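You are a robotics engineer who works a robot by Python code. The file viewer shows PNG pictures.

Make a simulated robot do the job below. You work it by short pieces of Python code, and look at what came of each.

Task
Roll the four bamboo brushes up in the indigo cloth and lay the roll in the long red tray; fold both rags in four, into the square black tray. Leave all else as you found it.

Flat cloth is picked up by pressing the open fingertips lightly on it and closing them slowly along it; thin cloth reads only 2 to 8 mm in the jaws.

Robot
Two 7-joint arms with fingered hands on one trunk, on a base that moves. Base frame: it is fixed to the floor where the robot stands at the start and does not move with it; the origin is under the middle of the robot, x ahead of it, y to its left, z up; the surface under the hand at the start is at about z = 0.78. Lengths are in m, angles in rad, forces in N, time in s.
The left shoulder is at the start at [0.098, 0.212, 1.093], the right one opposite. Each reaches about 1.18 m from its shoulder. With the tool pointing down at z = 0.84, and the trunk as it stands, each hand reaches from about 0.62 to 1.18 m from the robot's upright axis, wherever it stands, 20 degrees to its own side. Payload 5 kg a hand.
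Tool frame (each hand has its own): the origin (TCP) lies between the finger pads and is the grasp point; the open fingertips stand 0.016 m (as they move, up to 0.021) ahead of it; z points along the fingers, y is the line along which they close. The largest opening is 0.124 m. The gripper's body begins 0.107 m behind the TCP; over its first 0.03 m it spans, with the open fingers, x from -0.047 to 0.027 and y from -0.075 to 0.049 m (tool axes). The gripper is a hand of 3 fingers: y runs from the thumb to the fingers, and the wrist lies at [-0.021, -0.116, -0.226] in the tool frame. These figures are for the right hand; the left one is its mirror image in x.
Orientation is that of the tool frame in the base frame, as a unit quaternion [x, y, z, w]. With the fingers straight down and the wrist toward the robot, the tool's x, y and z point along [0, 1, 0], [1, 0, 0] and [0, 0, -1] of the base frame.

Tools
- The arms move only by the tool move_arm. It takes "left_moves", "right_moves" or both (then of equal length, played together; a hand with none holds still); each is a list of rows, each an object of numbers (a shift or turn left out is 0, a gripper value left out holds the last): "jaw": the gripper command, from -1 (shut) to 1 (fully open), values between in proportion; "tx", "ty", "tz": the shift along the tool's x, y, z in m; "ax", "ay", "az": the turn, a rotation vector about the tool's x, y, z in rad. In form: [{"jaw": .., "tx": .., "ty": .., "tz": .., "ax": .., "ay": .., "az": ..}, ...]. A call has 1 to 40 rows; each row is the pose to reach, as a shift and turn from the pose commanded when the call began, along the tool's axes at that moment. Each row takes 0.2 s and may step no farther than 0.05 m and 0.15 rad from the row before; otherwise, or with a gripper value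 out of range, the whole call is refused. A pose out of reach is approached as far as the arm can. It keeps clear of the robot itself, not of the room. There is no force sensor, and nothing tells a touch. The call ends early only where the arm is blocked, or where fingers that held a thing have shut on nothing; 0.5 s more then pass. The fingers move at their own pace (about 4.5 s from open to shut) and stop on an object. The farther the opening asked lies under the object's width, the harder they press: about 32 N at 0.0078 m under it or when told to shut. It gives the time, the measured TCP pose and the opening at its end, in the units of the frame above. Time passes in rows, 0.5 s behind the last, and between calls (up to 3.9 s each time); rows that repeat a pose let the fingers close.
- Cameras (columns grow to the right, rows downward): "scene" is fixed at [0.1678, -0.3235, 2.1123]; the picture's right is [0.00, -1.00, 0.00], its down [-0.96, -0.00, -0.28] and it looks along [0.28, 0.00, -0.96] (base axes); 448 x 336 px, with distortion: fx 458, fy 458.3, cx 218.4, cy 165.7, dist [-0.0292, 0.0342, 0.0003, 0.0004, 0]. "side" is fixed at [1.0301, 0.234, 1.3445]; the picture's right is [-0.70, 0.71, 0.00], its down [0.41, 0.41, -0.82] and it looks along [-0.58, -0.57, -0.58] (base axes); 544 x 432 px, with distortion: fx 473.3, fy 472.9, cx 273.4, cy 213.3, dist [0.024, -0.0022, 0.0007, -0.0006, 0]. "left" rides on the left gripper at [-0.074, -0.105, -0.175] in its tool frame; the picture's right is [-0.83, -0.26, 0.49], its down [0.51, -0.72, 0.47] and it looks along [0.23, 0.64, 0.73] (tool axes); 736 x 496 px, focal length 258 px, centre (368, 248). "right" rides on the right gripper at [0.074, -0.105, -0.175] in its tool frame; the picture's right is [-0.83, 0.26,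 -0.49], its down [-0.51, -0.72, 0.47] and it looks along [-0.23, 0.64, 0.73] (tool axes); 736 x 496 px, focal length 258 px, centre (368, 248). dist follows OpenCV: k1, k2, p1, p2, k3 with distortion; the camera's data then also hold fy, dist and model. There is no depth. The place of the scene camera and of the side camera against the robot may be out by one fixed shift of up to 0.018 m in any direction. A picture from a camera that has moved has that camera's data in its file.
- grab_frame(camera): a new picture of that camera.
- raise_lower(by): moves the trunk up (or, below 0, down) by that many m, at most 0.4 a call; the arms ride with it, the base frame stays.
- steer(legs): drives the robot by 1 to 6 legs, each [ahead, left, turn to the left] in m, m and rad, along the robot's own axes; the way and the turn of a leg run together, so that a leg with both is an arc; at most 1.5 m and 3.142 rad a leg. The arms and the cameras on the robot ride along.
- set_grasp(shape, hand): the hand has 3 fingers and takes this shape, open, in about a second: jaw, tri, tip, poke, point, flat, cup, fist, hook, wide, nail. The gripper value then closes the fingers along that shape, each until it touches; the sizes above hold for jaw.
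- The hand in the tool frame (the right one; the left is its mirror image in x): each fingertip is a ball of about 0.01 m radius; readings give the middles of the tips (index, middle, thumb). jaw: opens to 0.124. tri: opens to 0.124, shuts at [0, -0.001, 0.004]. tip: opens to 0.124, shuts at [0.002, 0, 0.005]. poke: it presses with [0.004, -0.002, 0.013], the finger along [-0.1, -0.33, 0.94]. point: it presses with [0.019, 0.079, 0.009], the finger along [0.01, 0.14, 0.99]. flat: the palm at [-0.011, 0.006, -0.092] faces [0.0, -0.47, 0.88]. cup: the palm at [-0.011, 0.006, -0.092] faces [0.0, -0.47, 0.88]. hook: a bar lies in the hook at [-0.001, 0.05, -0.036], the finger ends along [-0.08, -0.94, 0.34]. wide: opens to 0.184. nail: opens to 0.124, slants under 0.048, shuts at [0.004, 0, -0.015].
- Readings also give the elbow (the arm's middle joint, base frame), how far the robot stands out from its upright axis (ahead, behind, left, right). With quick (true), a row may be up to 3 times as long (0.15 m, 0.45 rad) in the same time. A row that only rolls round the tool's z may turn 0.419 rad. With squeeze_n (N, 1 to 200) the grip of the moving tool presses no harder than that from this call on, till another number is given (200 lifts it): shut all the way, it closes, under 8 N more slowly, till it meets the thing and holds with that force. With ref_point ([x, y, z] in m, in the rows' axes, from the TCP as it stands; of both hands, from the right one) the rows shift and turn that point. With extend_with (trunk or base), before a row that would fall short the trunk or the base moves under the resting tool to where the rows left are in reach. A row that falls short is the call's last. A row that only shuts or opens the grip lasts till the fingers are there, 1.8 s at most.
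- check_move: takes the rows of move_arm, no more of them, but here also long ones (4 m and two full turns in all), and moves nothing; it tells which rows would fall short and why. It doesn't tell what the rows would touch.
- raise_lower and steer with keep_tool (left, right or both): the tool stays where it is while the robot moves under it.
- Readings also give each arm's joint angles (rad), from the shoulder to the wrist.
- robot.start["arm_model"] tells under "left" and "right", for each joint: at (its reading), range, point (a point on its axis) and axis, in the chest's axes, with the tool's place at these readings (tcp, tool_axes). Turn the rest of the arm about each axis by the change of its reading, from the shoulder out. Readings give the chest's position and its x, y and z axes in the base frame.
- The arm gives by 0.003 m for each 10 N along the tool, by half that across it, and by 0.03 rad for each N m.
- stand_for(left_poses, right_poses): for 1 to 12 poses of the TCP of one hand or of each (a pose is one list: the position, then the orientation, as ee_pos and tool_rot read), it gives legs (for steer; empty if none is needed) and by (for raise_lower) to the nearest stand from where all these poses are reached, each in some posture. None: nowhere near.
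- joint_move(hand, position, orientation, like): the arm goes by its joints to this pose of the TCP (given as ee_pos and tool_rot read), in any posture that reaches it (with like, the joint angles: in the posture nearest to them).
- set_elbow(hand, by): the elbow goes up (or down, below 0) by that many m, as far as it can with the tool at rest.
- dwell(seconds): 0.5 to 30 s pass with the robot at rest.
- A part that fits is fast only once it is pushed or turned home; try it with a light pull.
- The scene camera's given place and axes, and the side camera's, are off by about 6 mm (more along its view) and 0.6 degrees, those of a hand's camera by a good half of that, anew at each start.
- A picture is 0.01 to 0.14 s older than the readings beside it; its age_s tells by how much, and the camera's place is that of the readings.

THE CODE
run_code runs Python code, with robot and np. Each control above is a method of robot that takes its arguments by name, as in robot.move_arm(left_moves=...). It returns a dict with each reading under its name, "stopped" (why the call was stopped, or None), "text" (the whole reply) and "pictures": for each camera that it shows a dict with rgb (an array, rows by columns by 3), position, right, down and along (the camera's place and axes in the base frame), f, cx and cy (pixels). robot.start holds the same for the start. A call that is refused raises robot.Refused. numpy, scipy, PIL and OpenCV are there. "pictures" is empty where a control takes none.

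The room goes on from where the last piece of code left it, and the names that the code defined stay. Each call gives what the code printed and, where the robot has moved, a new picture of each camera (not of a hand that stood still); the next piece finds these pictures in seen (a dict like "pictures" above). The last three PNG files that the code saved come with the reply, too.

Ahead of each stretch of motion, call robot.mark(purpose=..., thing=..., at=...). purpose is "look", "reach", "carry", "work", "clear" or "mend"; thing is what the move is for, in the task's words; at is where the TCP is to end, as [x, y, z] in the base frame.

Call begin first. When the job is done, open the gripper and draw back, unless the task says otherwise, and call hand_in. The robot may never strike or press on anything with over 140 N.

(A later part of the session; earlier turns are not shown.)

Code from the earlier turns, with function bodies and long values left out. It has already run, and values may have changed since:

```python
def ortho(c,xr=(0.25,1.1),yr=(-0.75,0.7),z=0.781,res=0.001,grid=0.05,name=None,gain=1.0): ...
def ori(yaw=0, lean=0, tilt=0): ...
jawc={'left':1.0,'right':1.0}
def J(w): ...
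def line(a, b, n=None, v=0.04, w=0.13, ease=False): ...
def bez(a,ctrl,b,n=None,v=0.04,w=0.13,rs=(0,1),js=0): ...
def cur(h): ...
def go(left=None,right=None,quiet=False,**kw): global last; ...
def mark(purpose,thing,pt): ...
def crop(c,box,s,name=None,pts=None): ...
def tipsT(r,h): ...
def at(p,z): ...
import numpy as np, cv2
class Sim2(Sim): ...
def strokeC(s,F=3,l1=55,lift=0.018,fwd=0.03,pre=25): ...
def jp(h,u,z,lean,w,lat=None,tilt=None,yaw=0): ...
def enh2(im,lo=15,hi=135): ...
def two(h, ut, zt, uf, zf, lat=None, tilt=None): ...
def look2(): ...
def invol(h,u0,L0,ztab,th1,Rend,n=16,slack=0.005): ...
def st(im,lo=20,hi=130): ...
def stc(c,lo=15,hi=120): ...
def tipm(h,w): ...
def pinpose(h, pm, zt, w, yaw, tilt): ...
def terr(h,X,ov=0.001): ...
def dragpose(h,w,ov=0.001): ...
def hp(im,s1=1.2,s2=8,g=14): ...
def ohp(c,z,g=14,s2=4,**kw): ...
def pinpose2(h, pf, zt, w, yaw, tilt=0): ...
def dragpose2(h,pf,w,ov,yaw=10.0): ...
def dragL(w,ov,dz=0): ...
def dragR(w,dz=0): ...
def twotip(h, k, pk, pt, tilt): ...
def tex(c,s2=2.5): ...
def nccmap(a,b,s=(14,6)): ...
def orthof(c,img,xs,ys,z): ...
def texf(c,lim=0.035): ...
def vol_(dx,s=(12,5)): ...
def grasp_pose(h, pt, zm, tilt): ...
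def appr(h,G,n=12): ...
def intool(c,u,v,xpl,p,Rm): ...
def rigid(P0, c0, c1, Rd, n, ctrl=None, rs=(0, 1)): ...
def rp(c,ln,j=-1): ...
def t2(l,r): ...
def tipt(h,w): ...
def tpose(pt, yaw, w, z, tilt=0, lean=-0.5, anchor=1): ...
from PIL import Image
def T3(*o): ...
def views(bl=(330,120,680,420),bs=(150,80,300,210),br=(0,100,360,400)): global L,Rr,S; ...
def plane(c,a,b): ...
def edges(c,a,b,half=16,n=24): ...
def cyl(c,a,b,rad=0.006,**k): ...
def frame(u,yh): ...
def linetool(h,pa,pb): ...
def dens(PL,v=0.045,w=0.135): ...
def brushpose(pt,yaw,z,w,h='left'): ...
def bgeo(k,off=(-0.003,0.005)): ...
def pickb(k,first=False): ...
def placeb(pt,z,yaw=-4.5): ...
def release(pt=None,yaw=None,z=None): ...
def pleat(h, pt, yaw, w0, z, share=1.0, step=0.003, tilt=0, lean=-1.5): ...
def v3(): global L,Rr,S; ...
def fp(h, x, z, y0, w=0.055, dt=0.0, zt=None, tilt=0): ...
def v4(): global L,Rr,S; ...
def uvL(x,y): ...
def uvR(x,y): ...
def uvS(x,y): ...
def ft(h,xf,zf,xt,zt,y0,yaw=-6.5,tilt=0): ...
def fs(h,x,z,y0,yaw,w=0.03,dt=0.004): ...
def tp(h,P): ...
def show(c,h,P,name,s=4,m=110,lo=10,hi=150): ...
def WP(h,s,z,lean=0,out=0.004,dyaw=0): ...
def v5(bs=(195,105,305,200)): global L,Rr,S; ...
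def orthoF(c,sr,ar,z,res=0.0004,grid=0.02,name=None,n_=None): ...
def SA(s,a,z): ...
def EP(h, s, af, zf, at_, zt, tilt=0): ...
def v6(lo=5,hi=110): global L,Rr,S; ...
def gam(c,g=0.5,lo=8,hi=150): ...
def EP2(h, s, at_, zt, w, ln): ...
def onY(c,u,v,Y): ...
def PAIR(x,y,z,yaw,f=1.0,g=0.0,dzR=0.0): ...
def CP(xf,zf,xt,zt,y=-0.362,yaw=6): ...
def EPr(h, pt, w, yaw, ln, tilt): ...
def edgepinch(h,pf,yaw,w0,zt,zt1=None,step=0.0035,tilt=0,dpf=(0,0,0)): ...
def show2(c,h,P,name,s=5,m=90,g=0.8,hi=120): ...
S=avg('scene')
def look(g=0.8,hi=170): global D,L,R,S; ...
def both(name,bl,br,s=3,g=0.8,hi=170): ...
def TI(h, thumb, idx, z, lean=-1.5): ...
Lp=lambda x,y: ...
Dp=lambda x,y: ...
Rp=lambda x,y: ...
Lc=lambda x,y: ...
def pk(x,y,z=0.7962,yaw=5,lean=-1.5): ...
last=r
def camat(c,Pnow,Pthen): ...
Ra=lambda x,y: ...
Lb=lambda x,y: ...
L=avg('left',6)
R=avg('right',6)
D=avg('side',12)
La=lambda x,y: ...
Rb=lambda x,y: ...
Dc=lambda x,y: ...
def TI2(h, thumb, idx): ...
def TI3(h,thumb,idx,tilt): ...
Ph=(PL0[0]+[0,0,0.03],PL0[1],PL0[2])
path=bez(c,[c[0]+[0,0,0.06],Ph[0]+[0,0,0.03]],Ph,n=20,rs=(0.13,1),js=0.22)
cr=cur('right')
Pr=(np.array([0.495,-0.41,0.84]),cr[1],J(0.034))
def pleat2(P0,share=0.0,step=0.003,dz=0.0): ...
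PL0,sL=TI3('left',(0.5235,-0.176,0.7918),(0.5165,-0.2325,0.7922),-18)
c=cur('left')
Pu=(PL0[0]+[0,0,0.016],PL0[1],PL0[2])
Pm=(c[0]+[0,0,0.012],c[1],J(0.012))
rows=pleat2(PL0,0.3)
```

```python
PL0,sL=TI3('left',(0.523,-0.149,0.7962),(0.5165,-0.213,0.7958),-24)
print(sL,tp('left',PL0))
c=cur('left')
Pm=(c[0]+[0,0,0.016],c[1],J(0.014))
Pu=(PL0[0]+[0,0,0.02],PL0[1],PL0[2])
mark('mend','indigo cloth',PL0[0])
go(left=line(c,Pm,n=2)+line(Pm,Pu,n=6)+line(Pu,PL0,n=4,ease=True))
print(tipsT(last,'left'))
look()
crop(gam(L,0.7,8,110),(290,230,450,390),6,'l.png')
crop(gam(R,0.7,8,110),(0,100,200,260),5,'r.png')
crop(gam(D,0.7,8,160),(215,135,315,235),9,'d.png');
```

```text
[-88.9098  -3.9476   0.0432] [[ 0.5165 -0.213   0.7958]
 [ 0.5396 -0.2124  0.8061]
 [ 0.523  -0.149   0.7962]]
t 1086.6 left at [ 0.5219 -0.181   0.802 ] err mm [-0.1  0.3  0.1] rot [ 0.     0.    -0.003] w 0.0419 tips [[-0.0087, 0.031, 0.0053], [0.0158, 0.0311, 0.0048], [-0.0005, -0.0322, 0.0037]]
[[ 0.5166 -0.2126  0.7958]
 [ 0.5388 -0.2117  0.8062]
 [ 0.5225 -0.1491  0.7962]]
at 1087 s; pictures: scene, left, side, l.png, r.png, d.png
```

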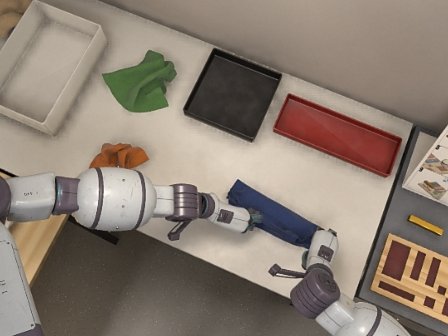

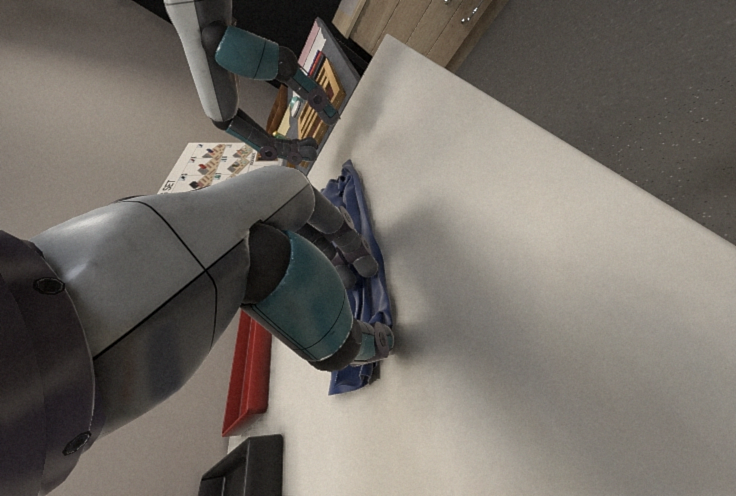

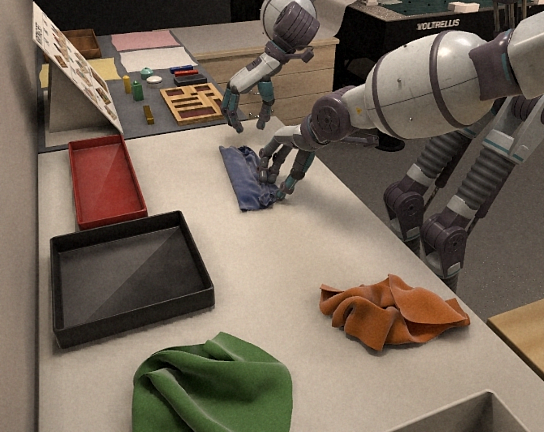

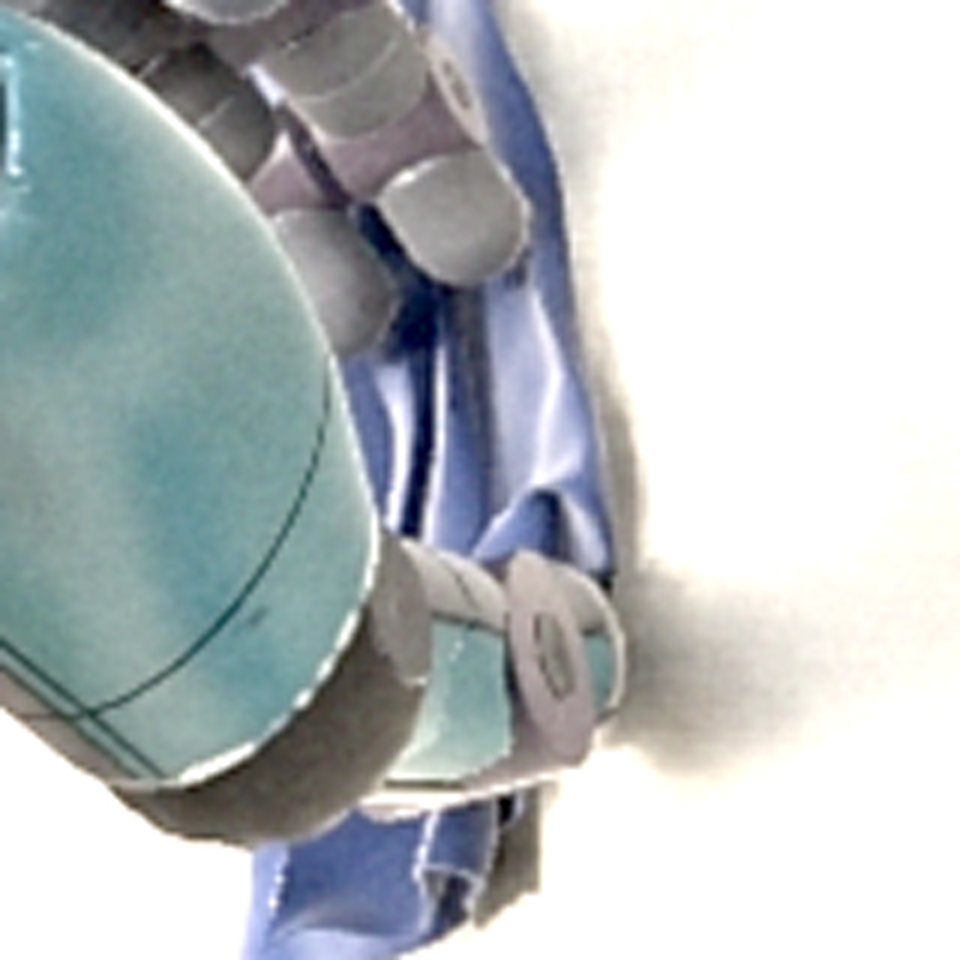

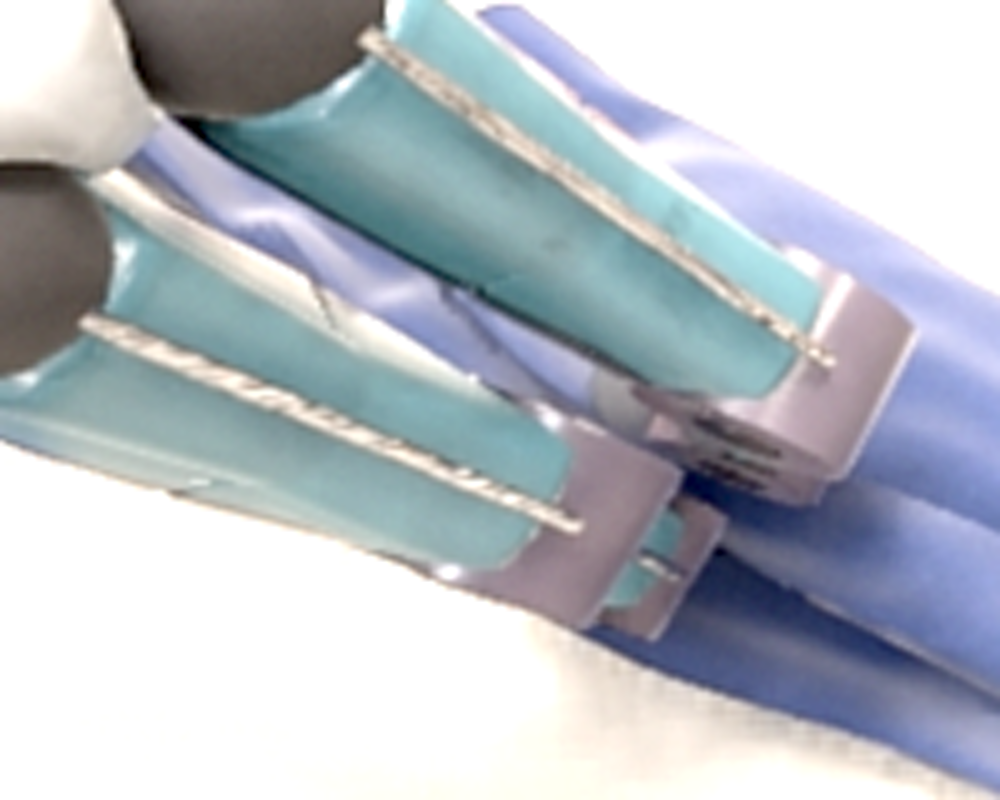

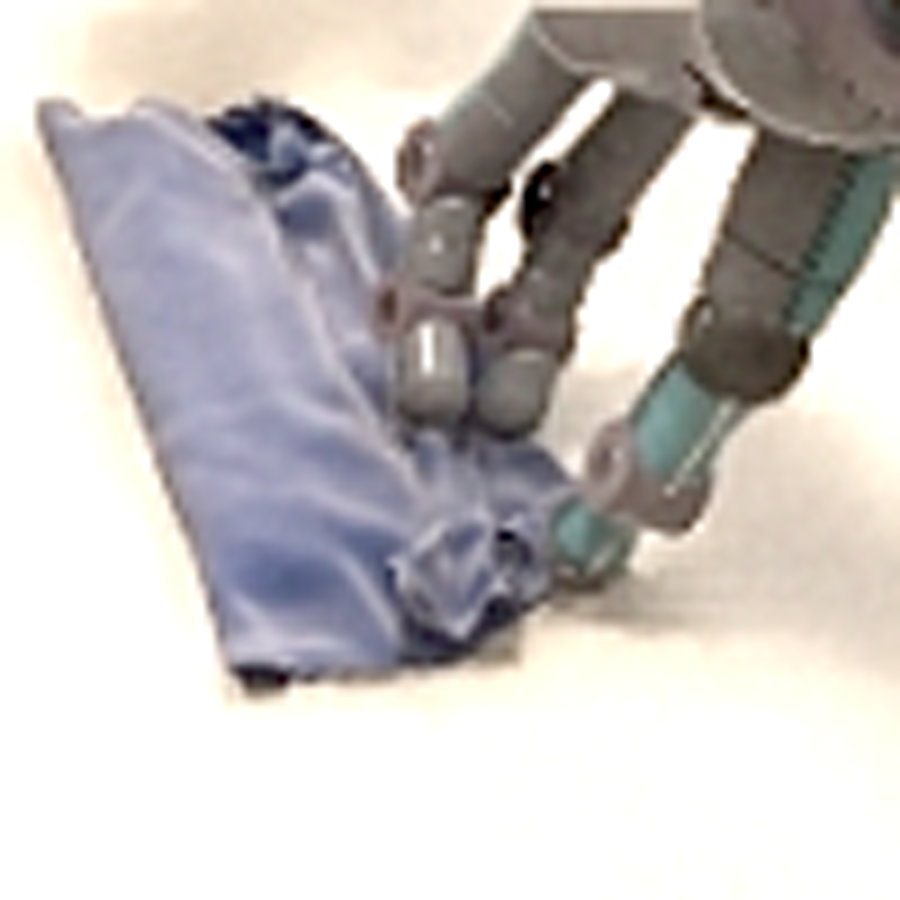

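```python
P1,sL=TI3('left',(0.523,-0.149,0.7932),(0.5165,-0.213,0.7922),-27)
print(sL,tp('left',P1))
rows=pleat2(P1,0.08,step=0.0035)
print(tp('left',rows[-1]))
mark('reach','indigo cloth',rows[-1][0])
go(left=[P1,P1]+rows[:8])
print(tipsT(last,'left'))
look()
crop(gam(L,0.7,8,110),(290,230,450,390),6,'l.png')
crop(gam(D,0.7,8,160),(215,135,315,235),9,'d.png');
```

```text
[-89.1444  -3.7647   0.0432] [[ 0.5165 -0.213   0.7922]
 [ 0.539  -0.2124  0.8037]
 [ 0.523  -0.149   0.7932]]
[[ 0.5164 -0.2096  0.7908]
 [ 0.539  -0.209   0.8023]
 [ 0.5237 -0.1887  0.7944]]
t 1089.1 left at [ 0.5211 -0.1924  0.8001] err mm [-0.8  0.1  1.4] rot [-0.004  0.004 -0.002] w 0.0151 tips [[-0.0086, 0.0125, 0.0031], [0.0162, 0.0133, 0.0017], [-0.0021, -0.0048, 0.0]]
[[ 0.515  -0.2054  0.7943]
 [ 0.5365 -0.2051  0.8068]
 [ 0.5192 -0.1877  0.7988]]
at 1089 s; pictures: scene, left, side, l.png, d.png
```

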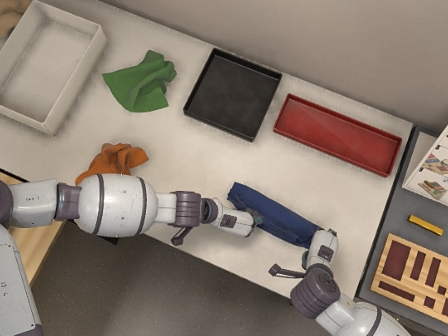

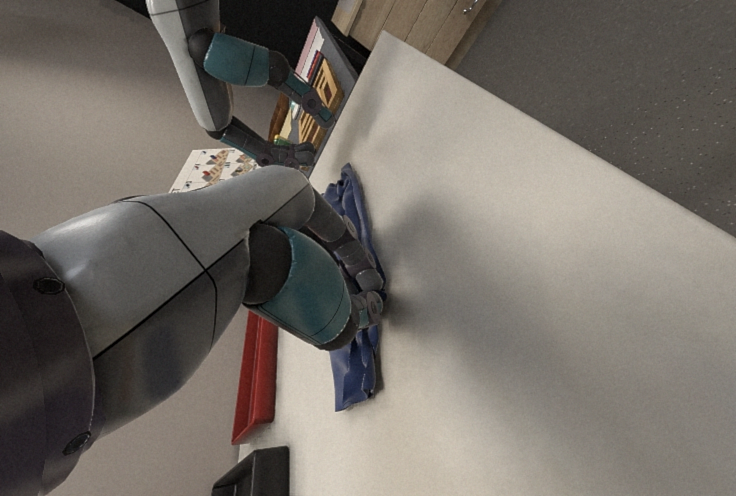

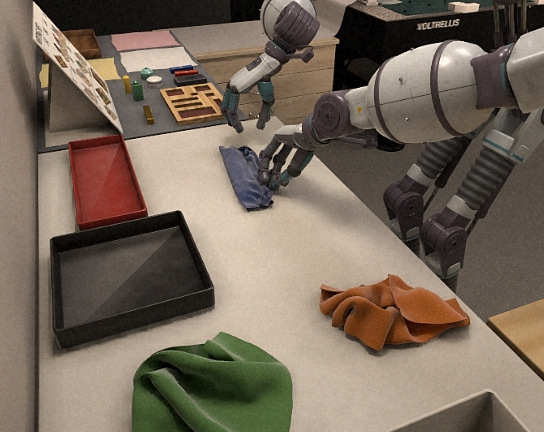

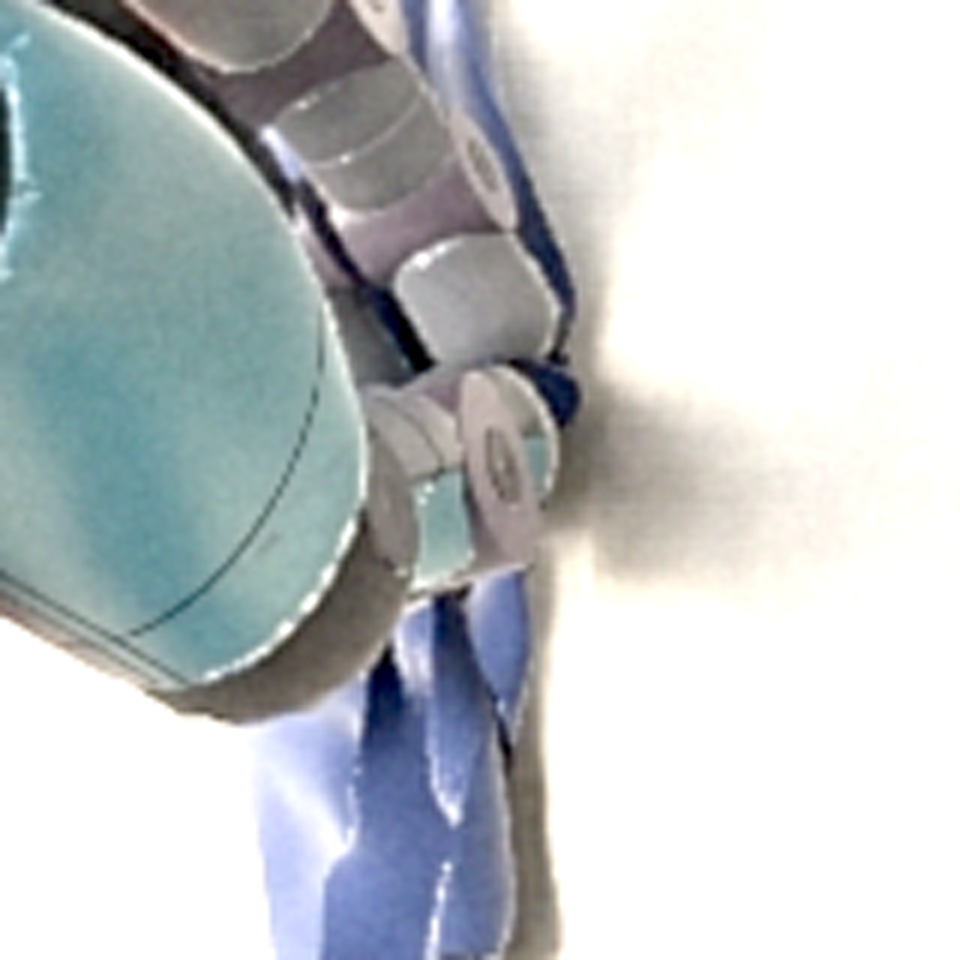

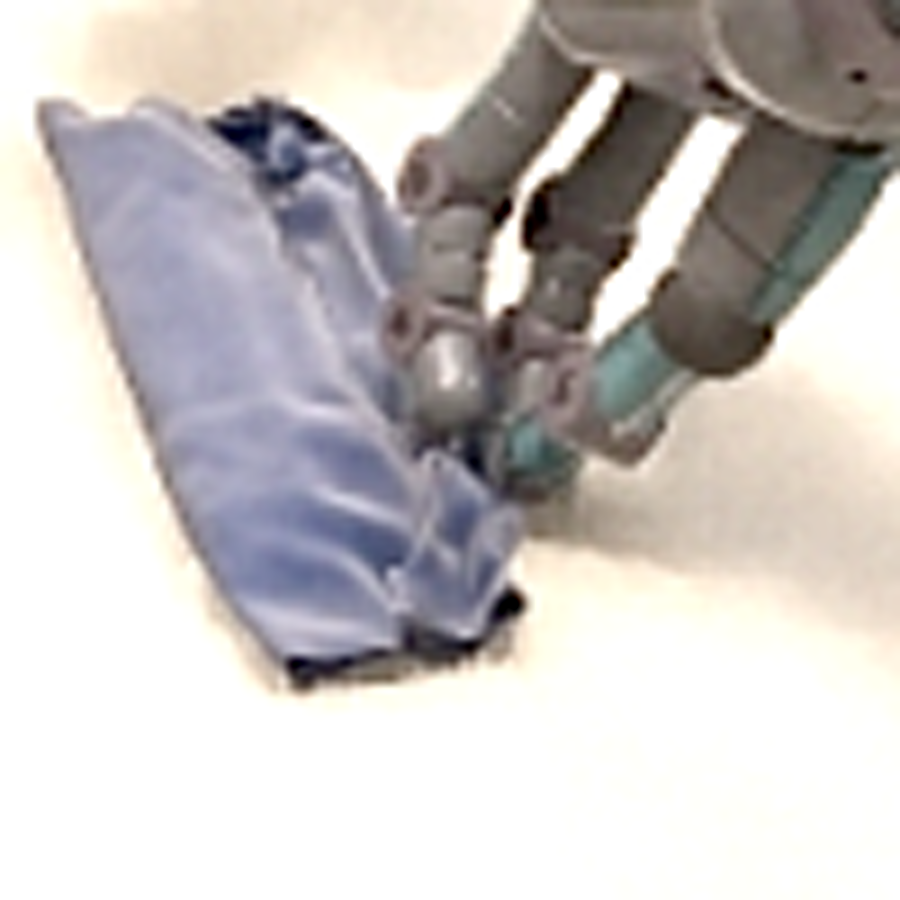

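```python
c=cur('left')
go(left=[(c[0],c[1],J(0.006)),(c[0],c[1],-1),(c[0],c[1],-1)],squeeze_n=25)
c=cur('left')
P2=(c[0]+[-0.012,0.02,0.028],ori(-89,-4,-15),-1)
mark('work','indigo cloth',P2[0])
go(left=bez(c,[c[0]+[0,0.004,0.018]],P2,n=7))
look()
crop(gam(L,0.7,8,110),(270,150,470,450),4,'l.png')
crop(gam(R,0.7,8,110),(0,60,400,340),3,'r.png')
crop(gam(D,0.7,8,160),(215,135,315,235),9,'d.png');
```

```text
t 1090.3 left at [ 0.5209 -0.1933  0.8008] err mm [-1.1 -0.8  2.1] rot [-0.005  0.003 -0.004] w 0.0086 tips [[-0.0083, 0.0121, 0.0037], [0.0149, 0.0084, 0.0023], [-0.0016, -0.0051, 0.0004]]
t 1092.1 left at [ 0.5088 -0.1727  0.8271] err mm [-1.1 -0.2  0.4] rot [-0.001 -0.     0.   ] w 0.0036 tips [[-0.009, 0.0115, 0.0046], [0.0149, 0.0089, 0.003], [0.0002, -0.0058, 0.0018]]
at 1092 s; pictures: scene, left, side, l.png, r.png, d.png
```

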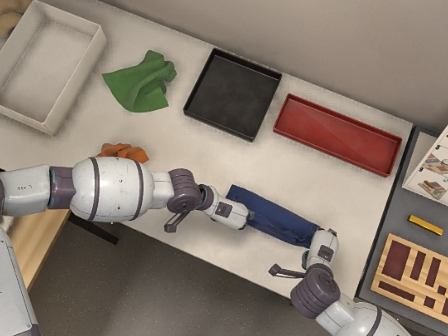

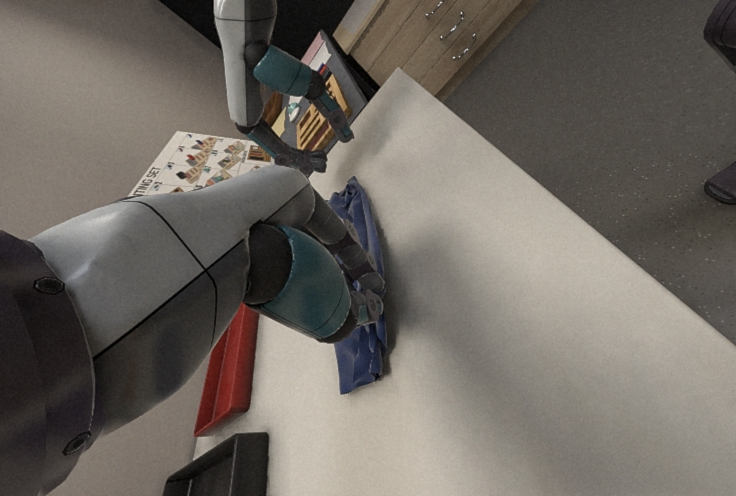

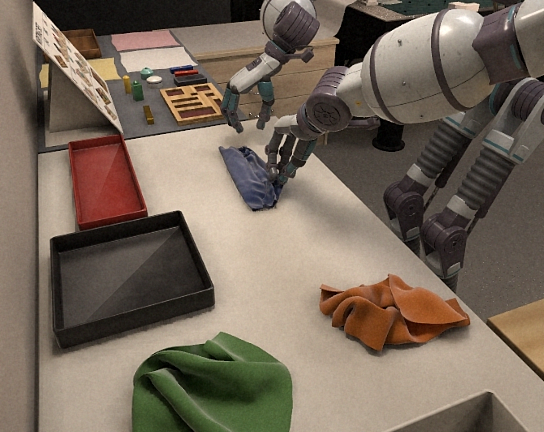

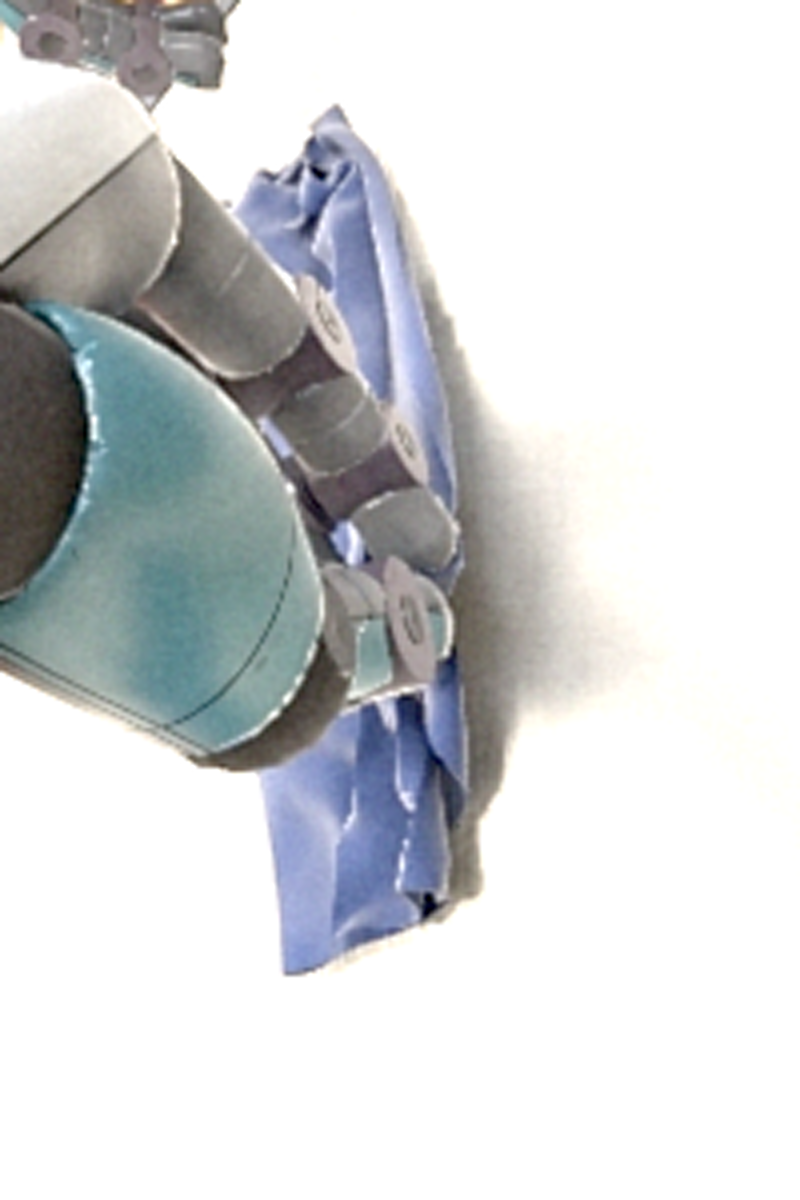

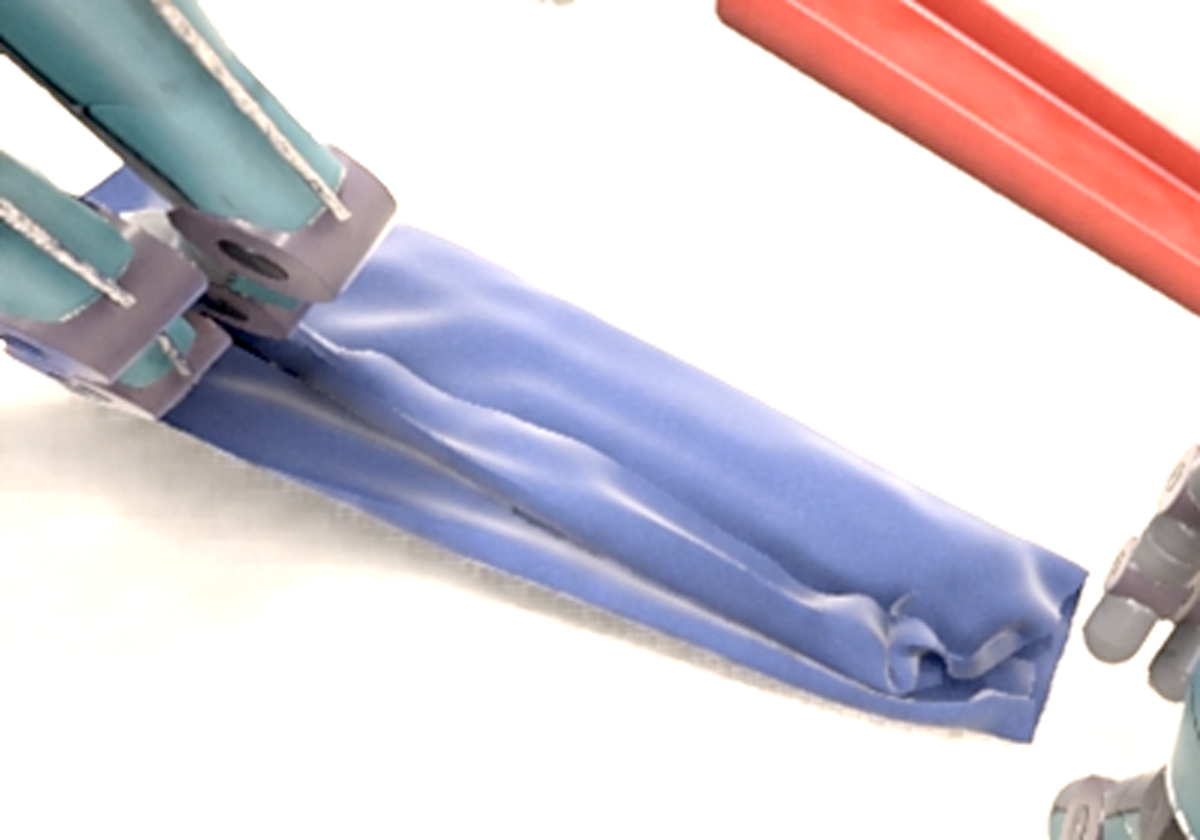

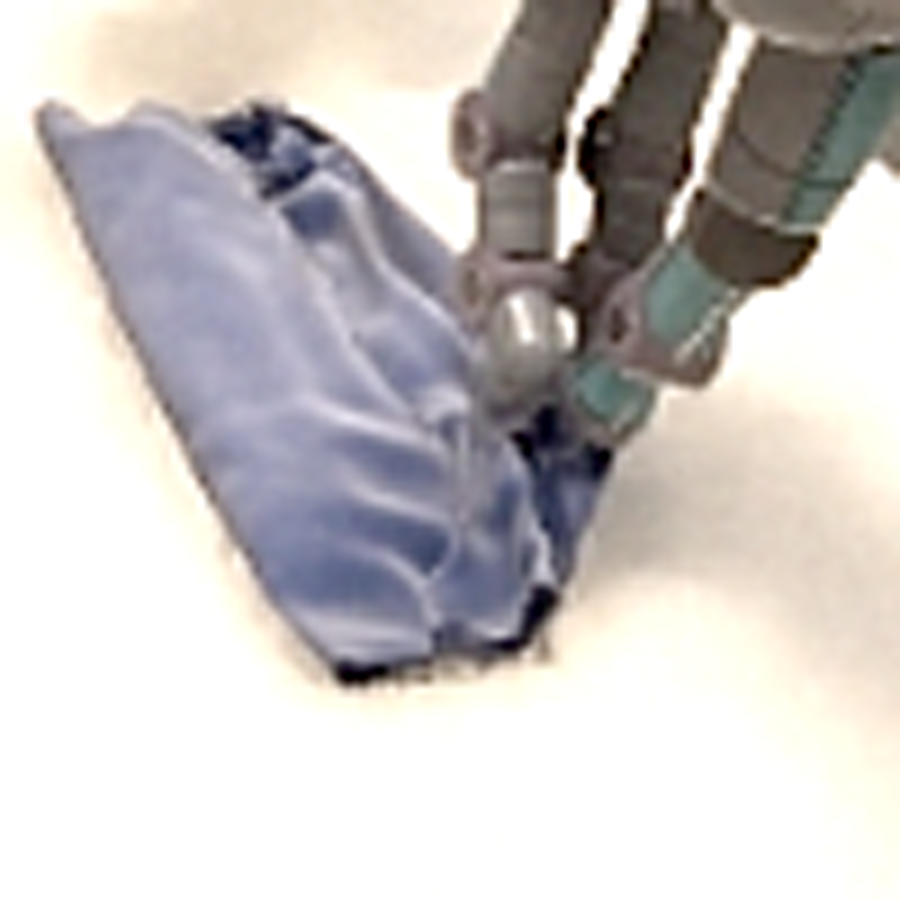

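```python
a=ortho(gam(R,0.7,8,130),(0.46,0.60),(-0.45,-0.30),0.783,0.0002,0.02)
b=ortho(gam(R,0.7,8,130),(0.46,0.60),(-0.45,-0.30),0.793,0.0002,0.02)
Image.fromarray(np.hstack([a,b])).save('r.png')
ortho(gam(S,0.7,8,200),(0.42,0.68),(-0.47,-0.10),0.79,0.0004,0.02,'s.png');
```

```text
at 1092 s; pictures: r.png, s.png
```

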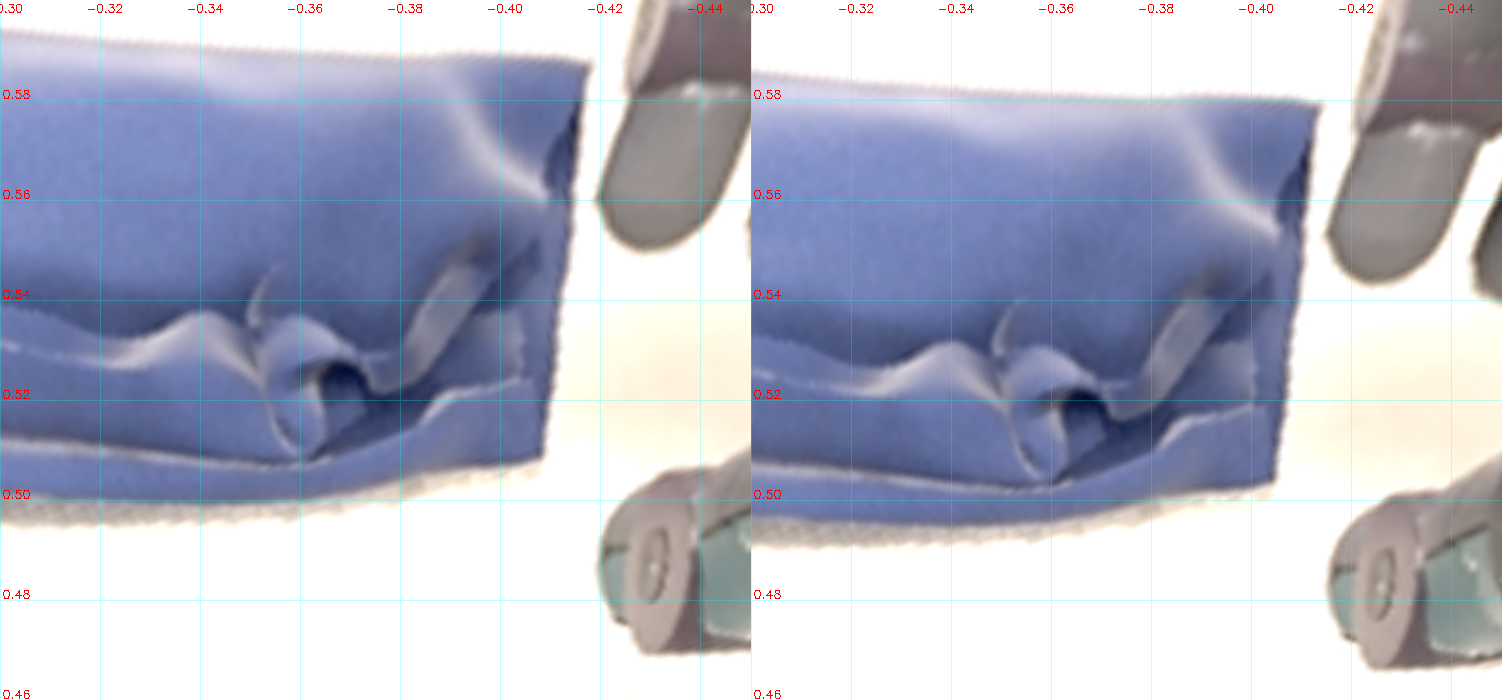

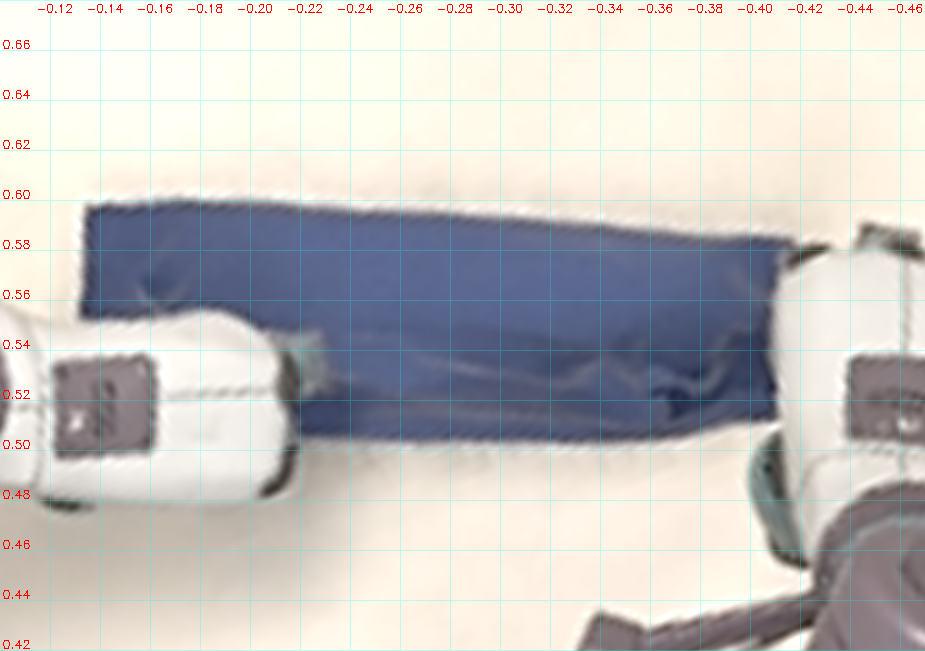

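```python
yaw=-12
Pa,_=pinpose2('right',np.array([0.533,-0.428,0.7985]),0.7955,0.034,yaw)
Pb,_=pinpose2('right',np.array([0.536,-0.401,0.7975]),0.7935,0.034,yaw)
P0,rows=edgepinch('right',(0.536,-0.401,0.7908),yaw,0.034,0.7868,zt1=0.7872,dpf=(-0.008,0.002,-0.001))
print(tp('right',Pa),tp('right',P0),tp('right',rows[-1]))
path=bez(cur('right'),[np.array([0.503,-0.425,0.825])],Pa,n=5)+line(Pa,Pb,n=4)+line(Pb,P0,n=2)
mark('reach','indigo cloth',P0[0])
go(right=path)
look()
print(tipsT(last,'right'))
crop(gam(R,0.7,8,130),(290,230,450,390),6,'r.png')
crop(gam(D,0.7,8,160),(205,115,305,215),9,'d.png');
```

```text
[[ 0.5354 -0.4156  0.7985]
 [ 0.5306 -0.4404  0.7985]
 [ 0.4803 -0.4131  0.7955]] [[ 0.5384 -0.3886  0.7908]
 [ 0.5336 -0.4134  0.7908]
 [ 0.4833 -0.3861  0.7868]] [[ 0.5304 -0.3866  0.7898]
 [ 0.5256 -0.4114  0.7898]
 [ 0.5086 -0.3911  0.7872]]
t 1094.9 right at [ 0.5095 -0.3913  0.7978] err mm [-0.8  0.5  4.5] rot [ 0.003  0.008 -0.002] w 0.0352 tips [[0.0074, 0.0276, 0.0053], [-0.0142, 0.0276, 0.0052], [-0.0003, -0.0271, 0.0023]]
[[ 0.5384 -0.3899  0.7949]
 [ 0.5338 -0.4111  0.795 ]
 [ 0.4832 -0.386   0.7932]]
at 1095 s; pictures: scene, right, side, r.png, d.png
```

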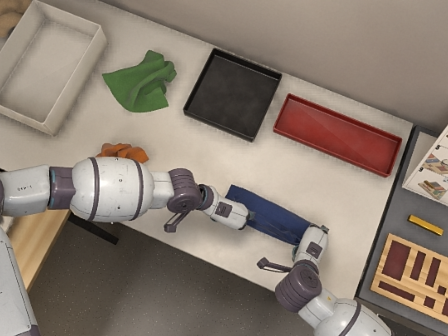

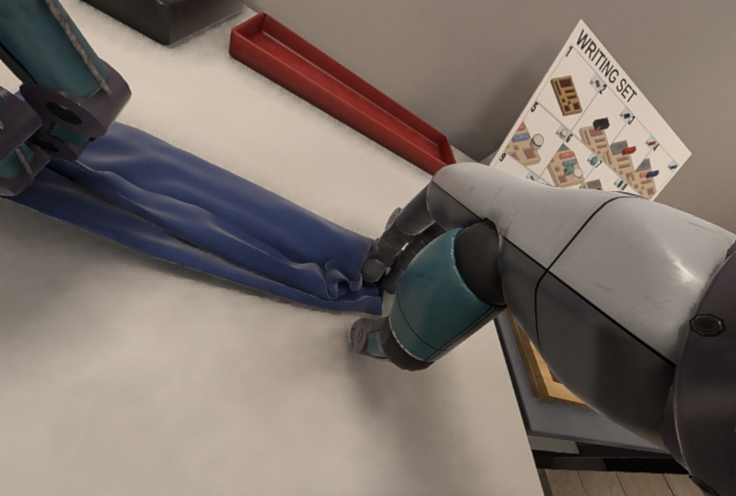

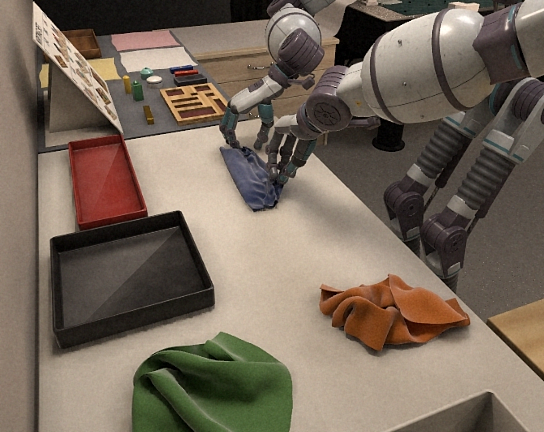

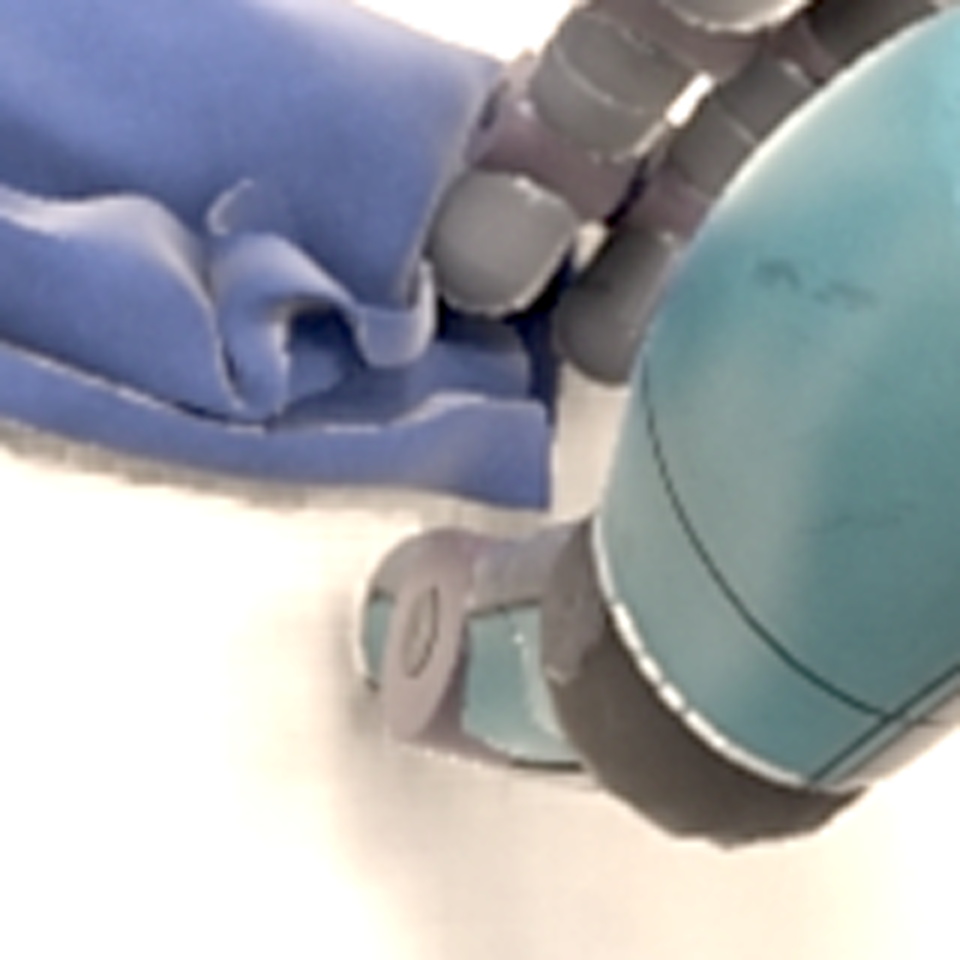

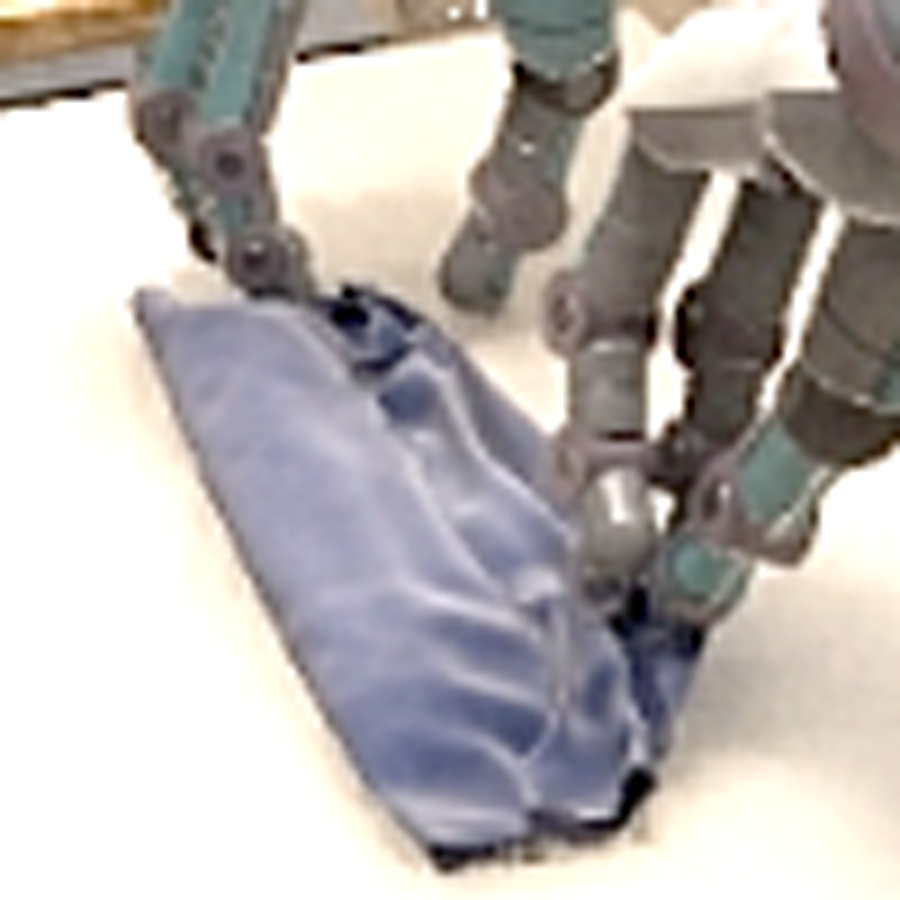

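```python
Pr,_=pinpose2('right',np.array([0.536,-0.401,0.7945]),0.7915,0.034,yaw)
c=cur('left')
P3=(np.array([0.528,-0.168,0.848]),ori(-89,-4,-6),-1)
mark('work','indigo cloth',P3[0])
go(left=line(c,P3,n=7,ease=True),right=[Pr])
look()
crop(gam(R,0.7,8,130),(0,60,450,390),3,'r.png')
crop(gam(L,0.7,8,110),(270,150,470,450),4,'l.png')
crop(gam(D,0.7,8,160),(205,115,305,215),9,'d.png');
```

```text
t 1096.6 left at [ 0.5279 -0.1674  0.8485] err mm [-0.1  0.6  0.5] rot [-0.002 -0.006  0.003] w 0.0036 tips [[-0.0086, 0.0122, 0.004], [0.0149, 0.0089, 0.003], [0.0002, -0.0058, 0.0018]]
t 1096.6 right at [ 0.5105 -0.3918  0.798 ] err mm [0.2 0.  0.5] rot [-0.004 -0.    -0.001] w 0.035 tips [[0.0074, 0.0276, 0.0053], [-0.0142, 0.0276, 0.0052], [-0.0003, -0.0276, 0.0041]]
at 1097 s; pictures: scene, left, side, r.png, l.png, d.png
```

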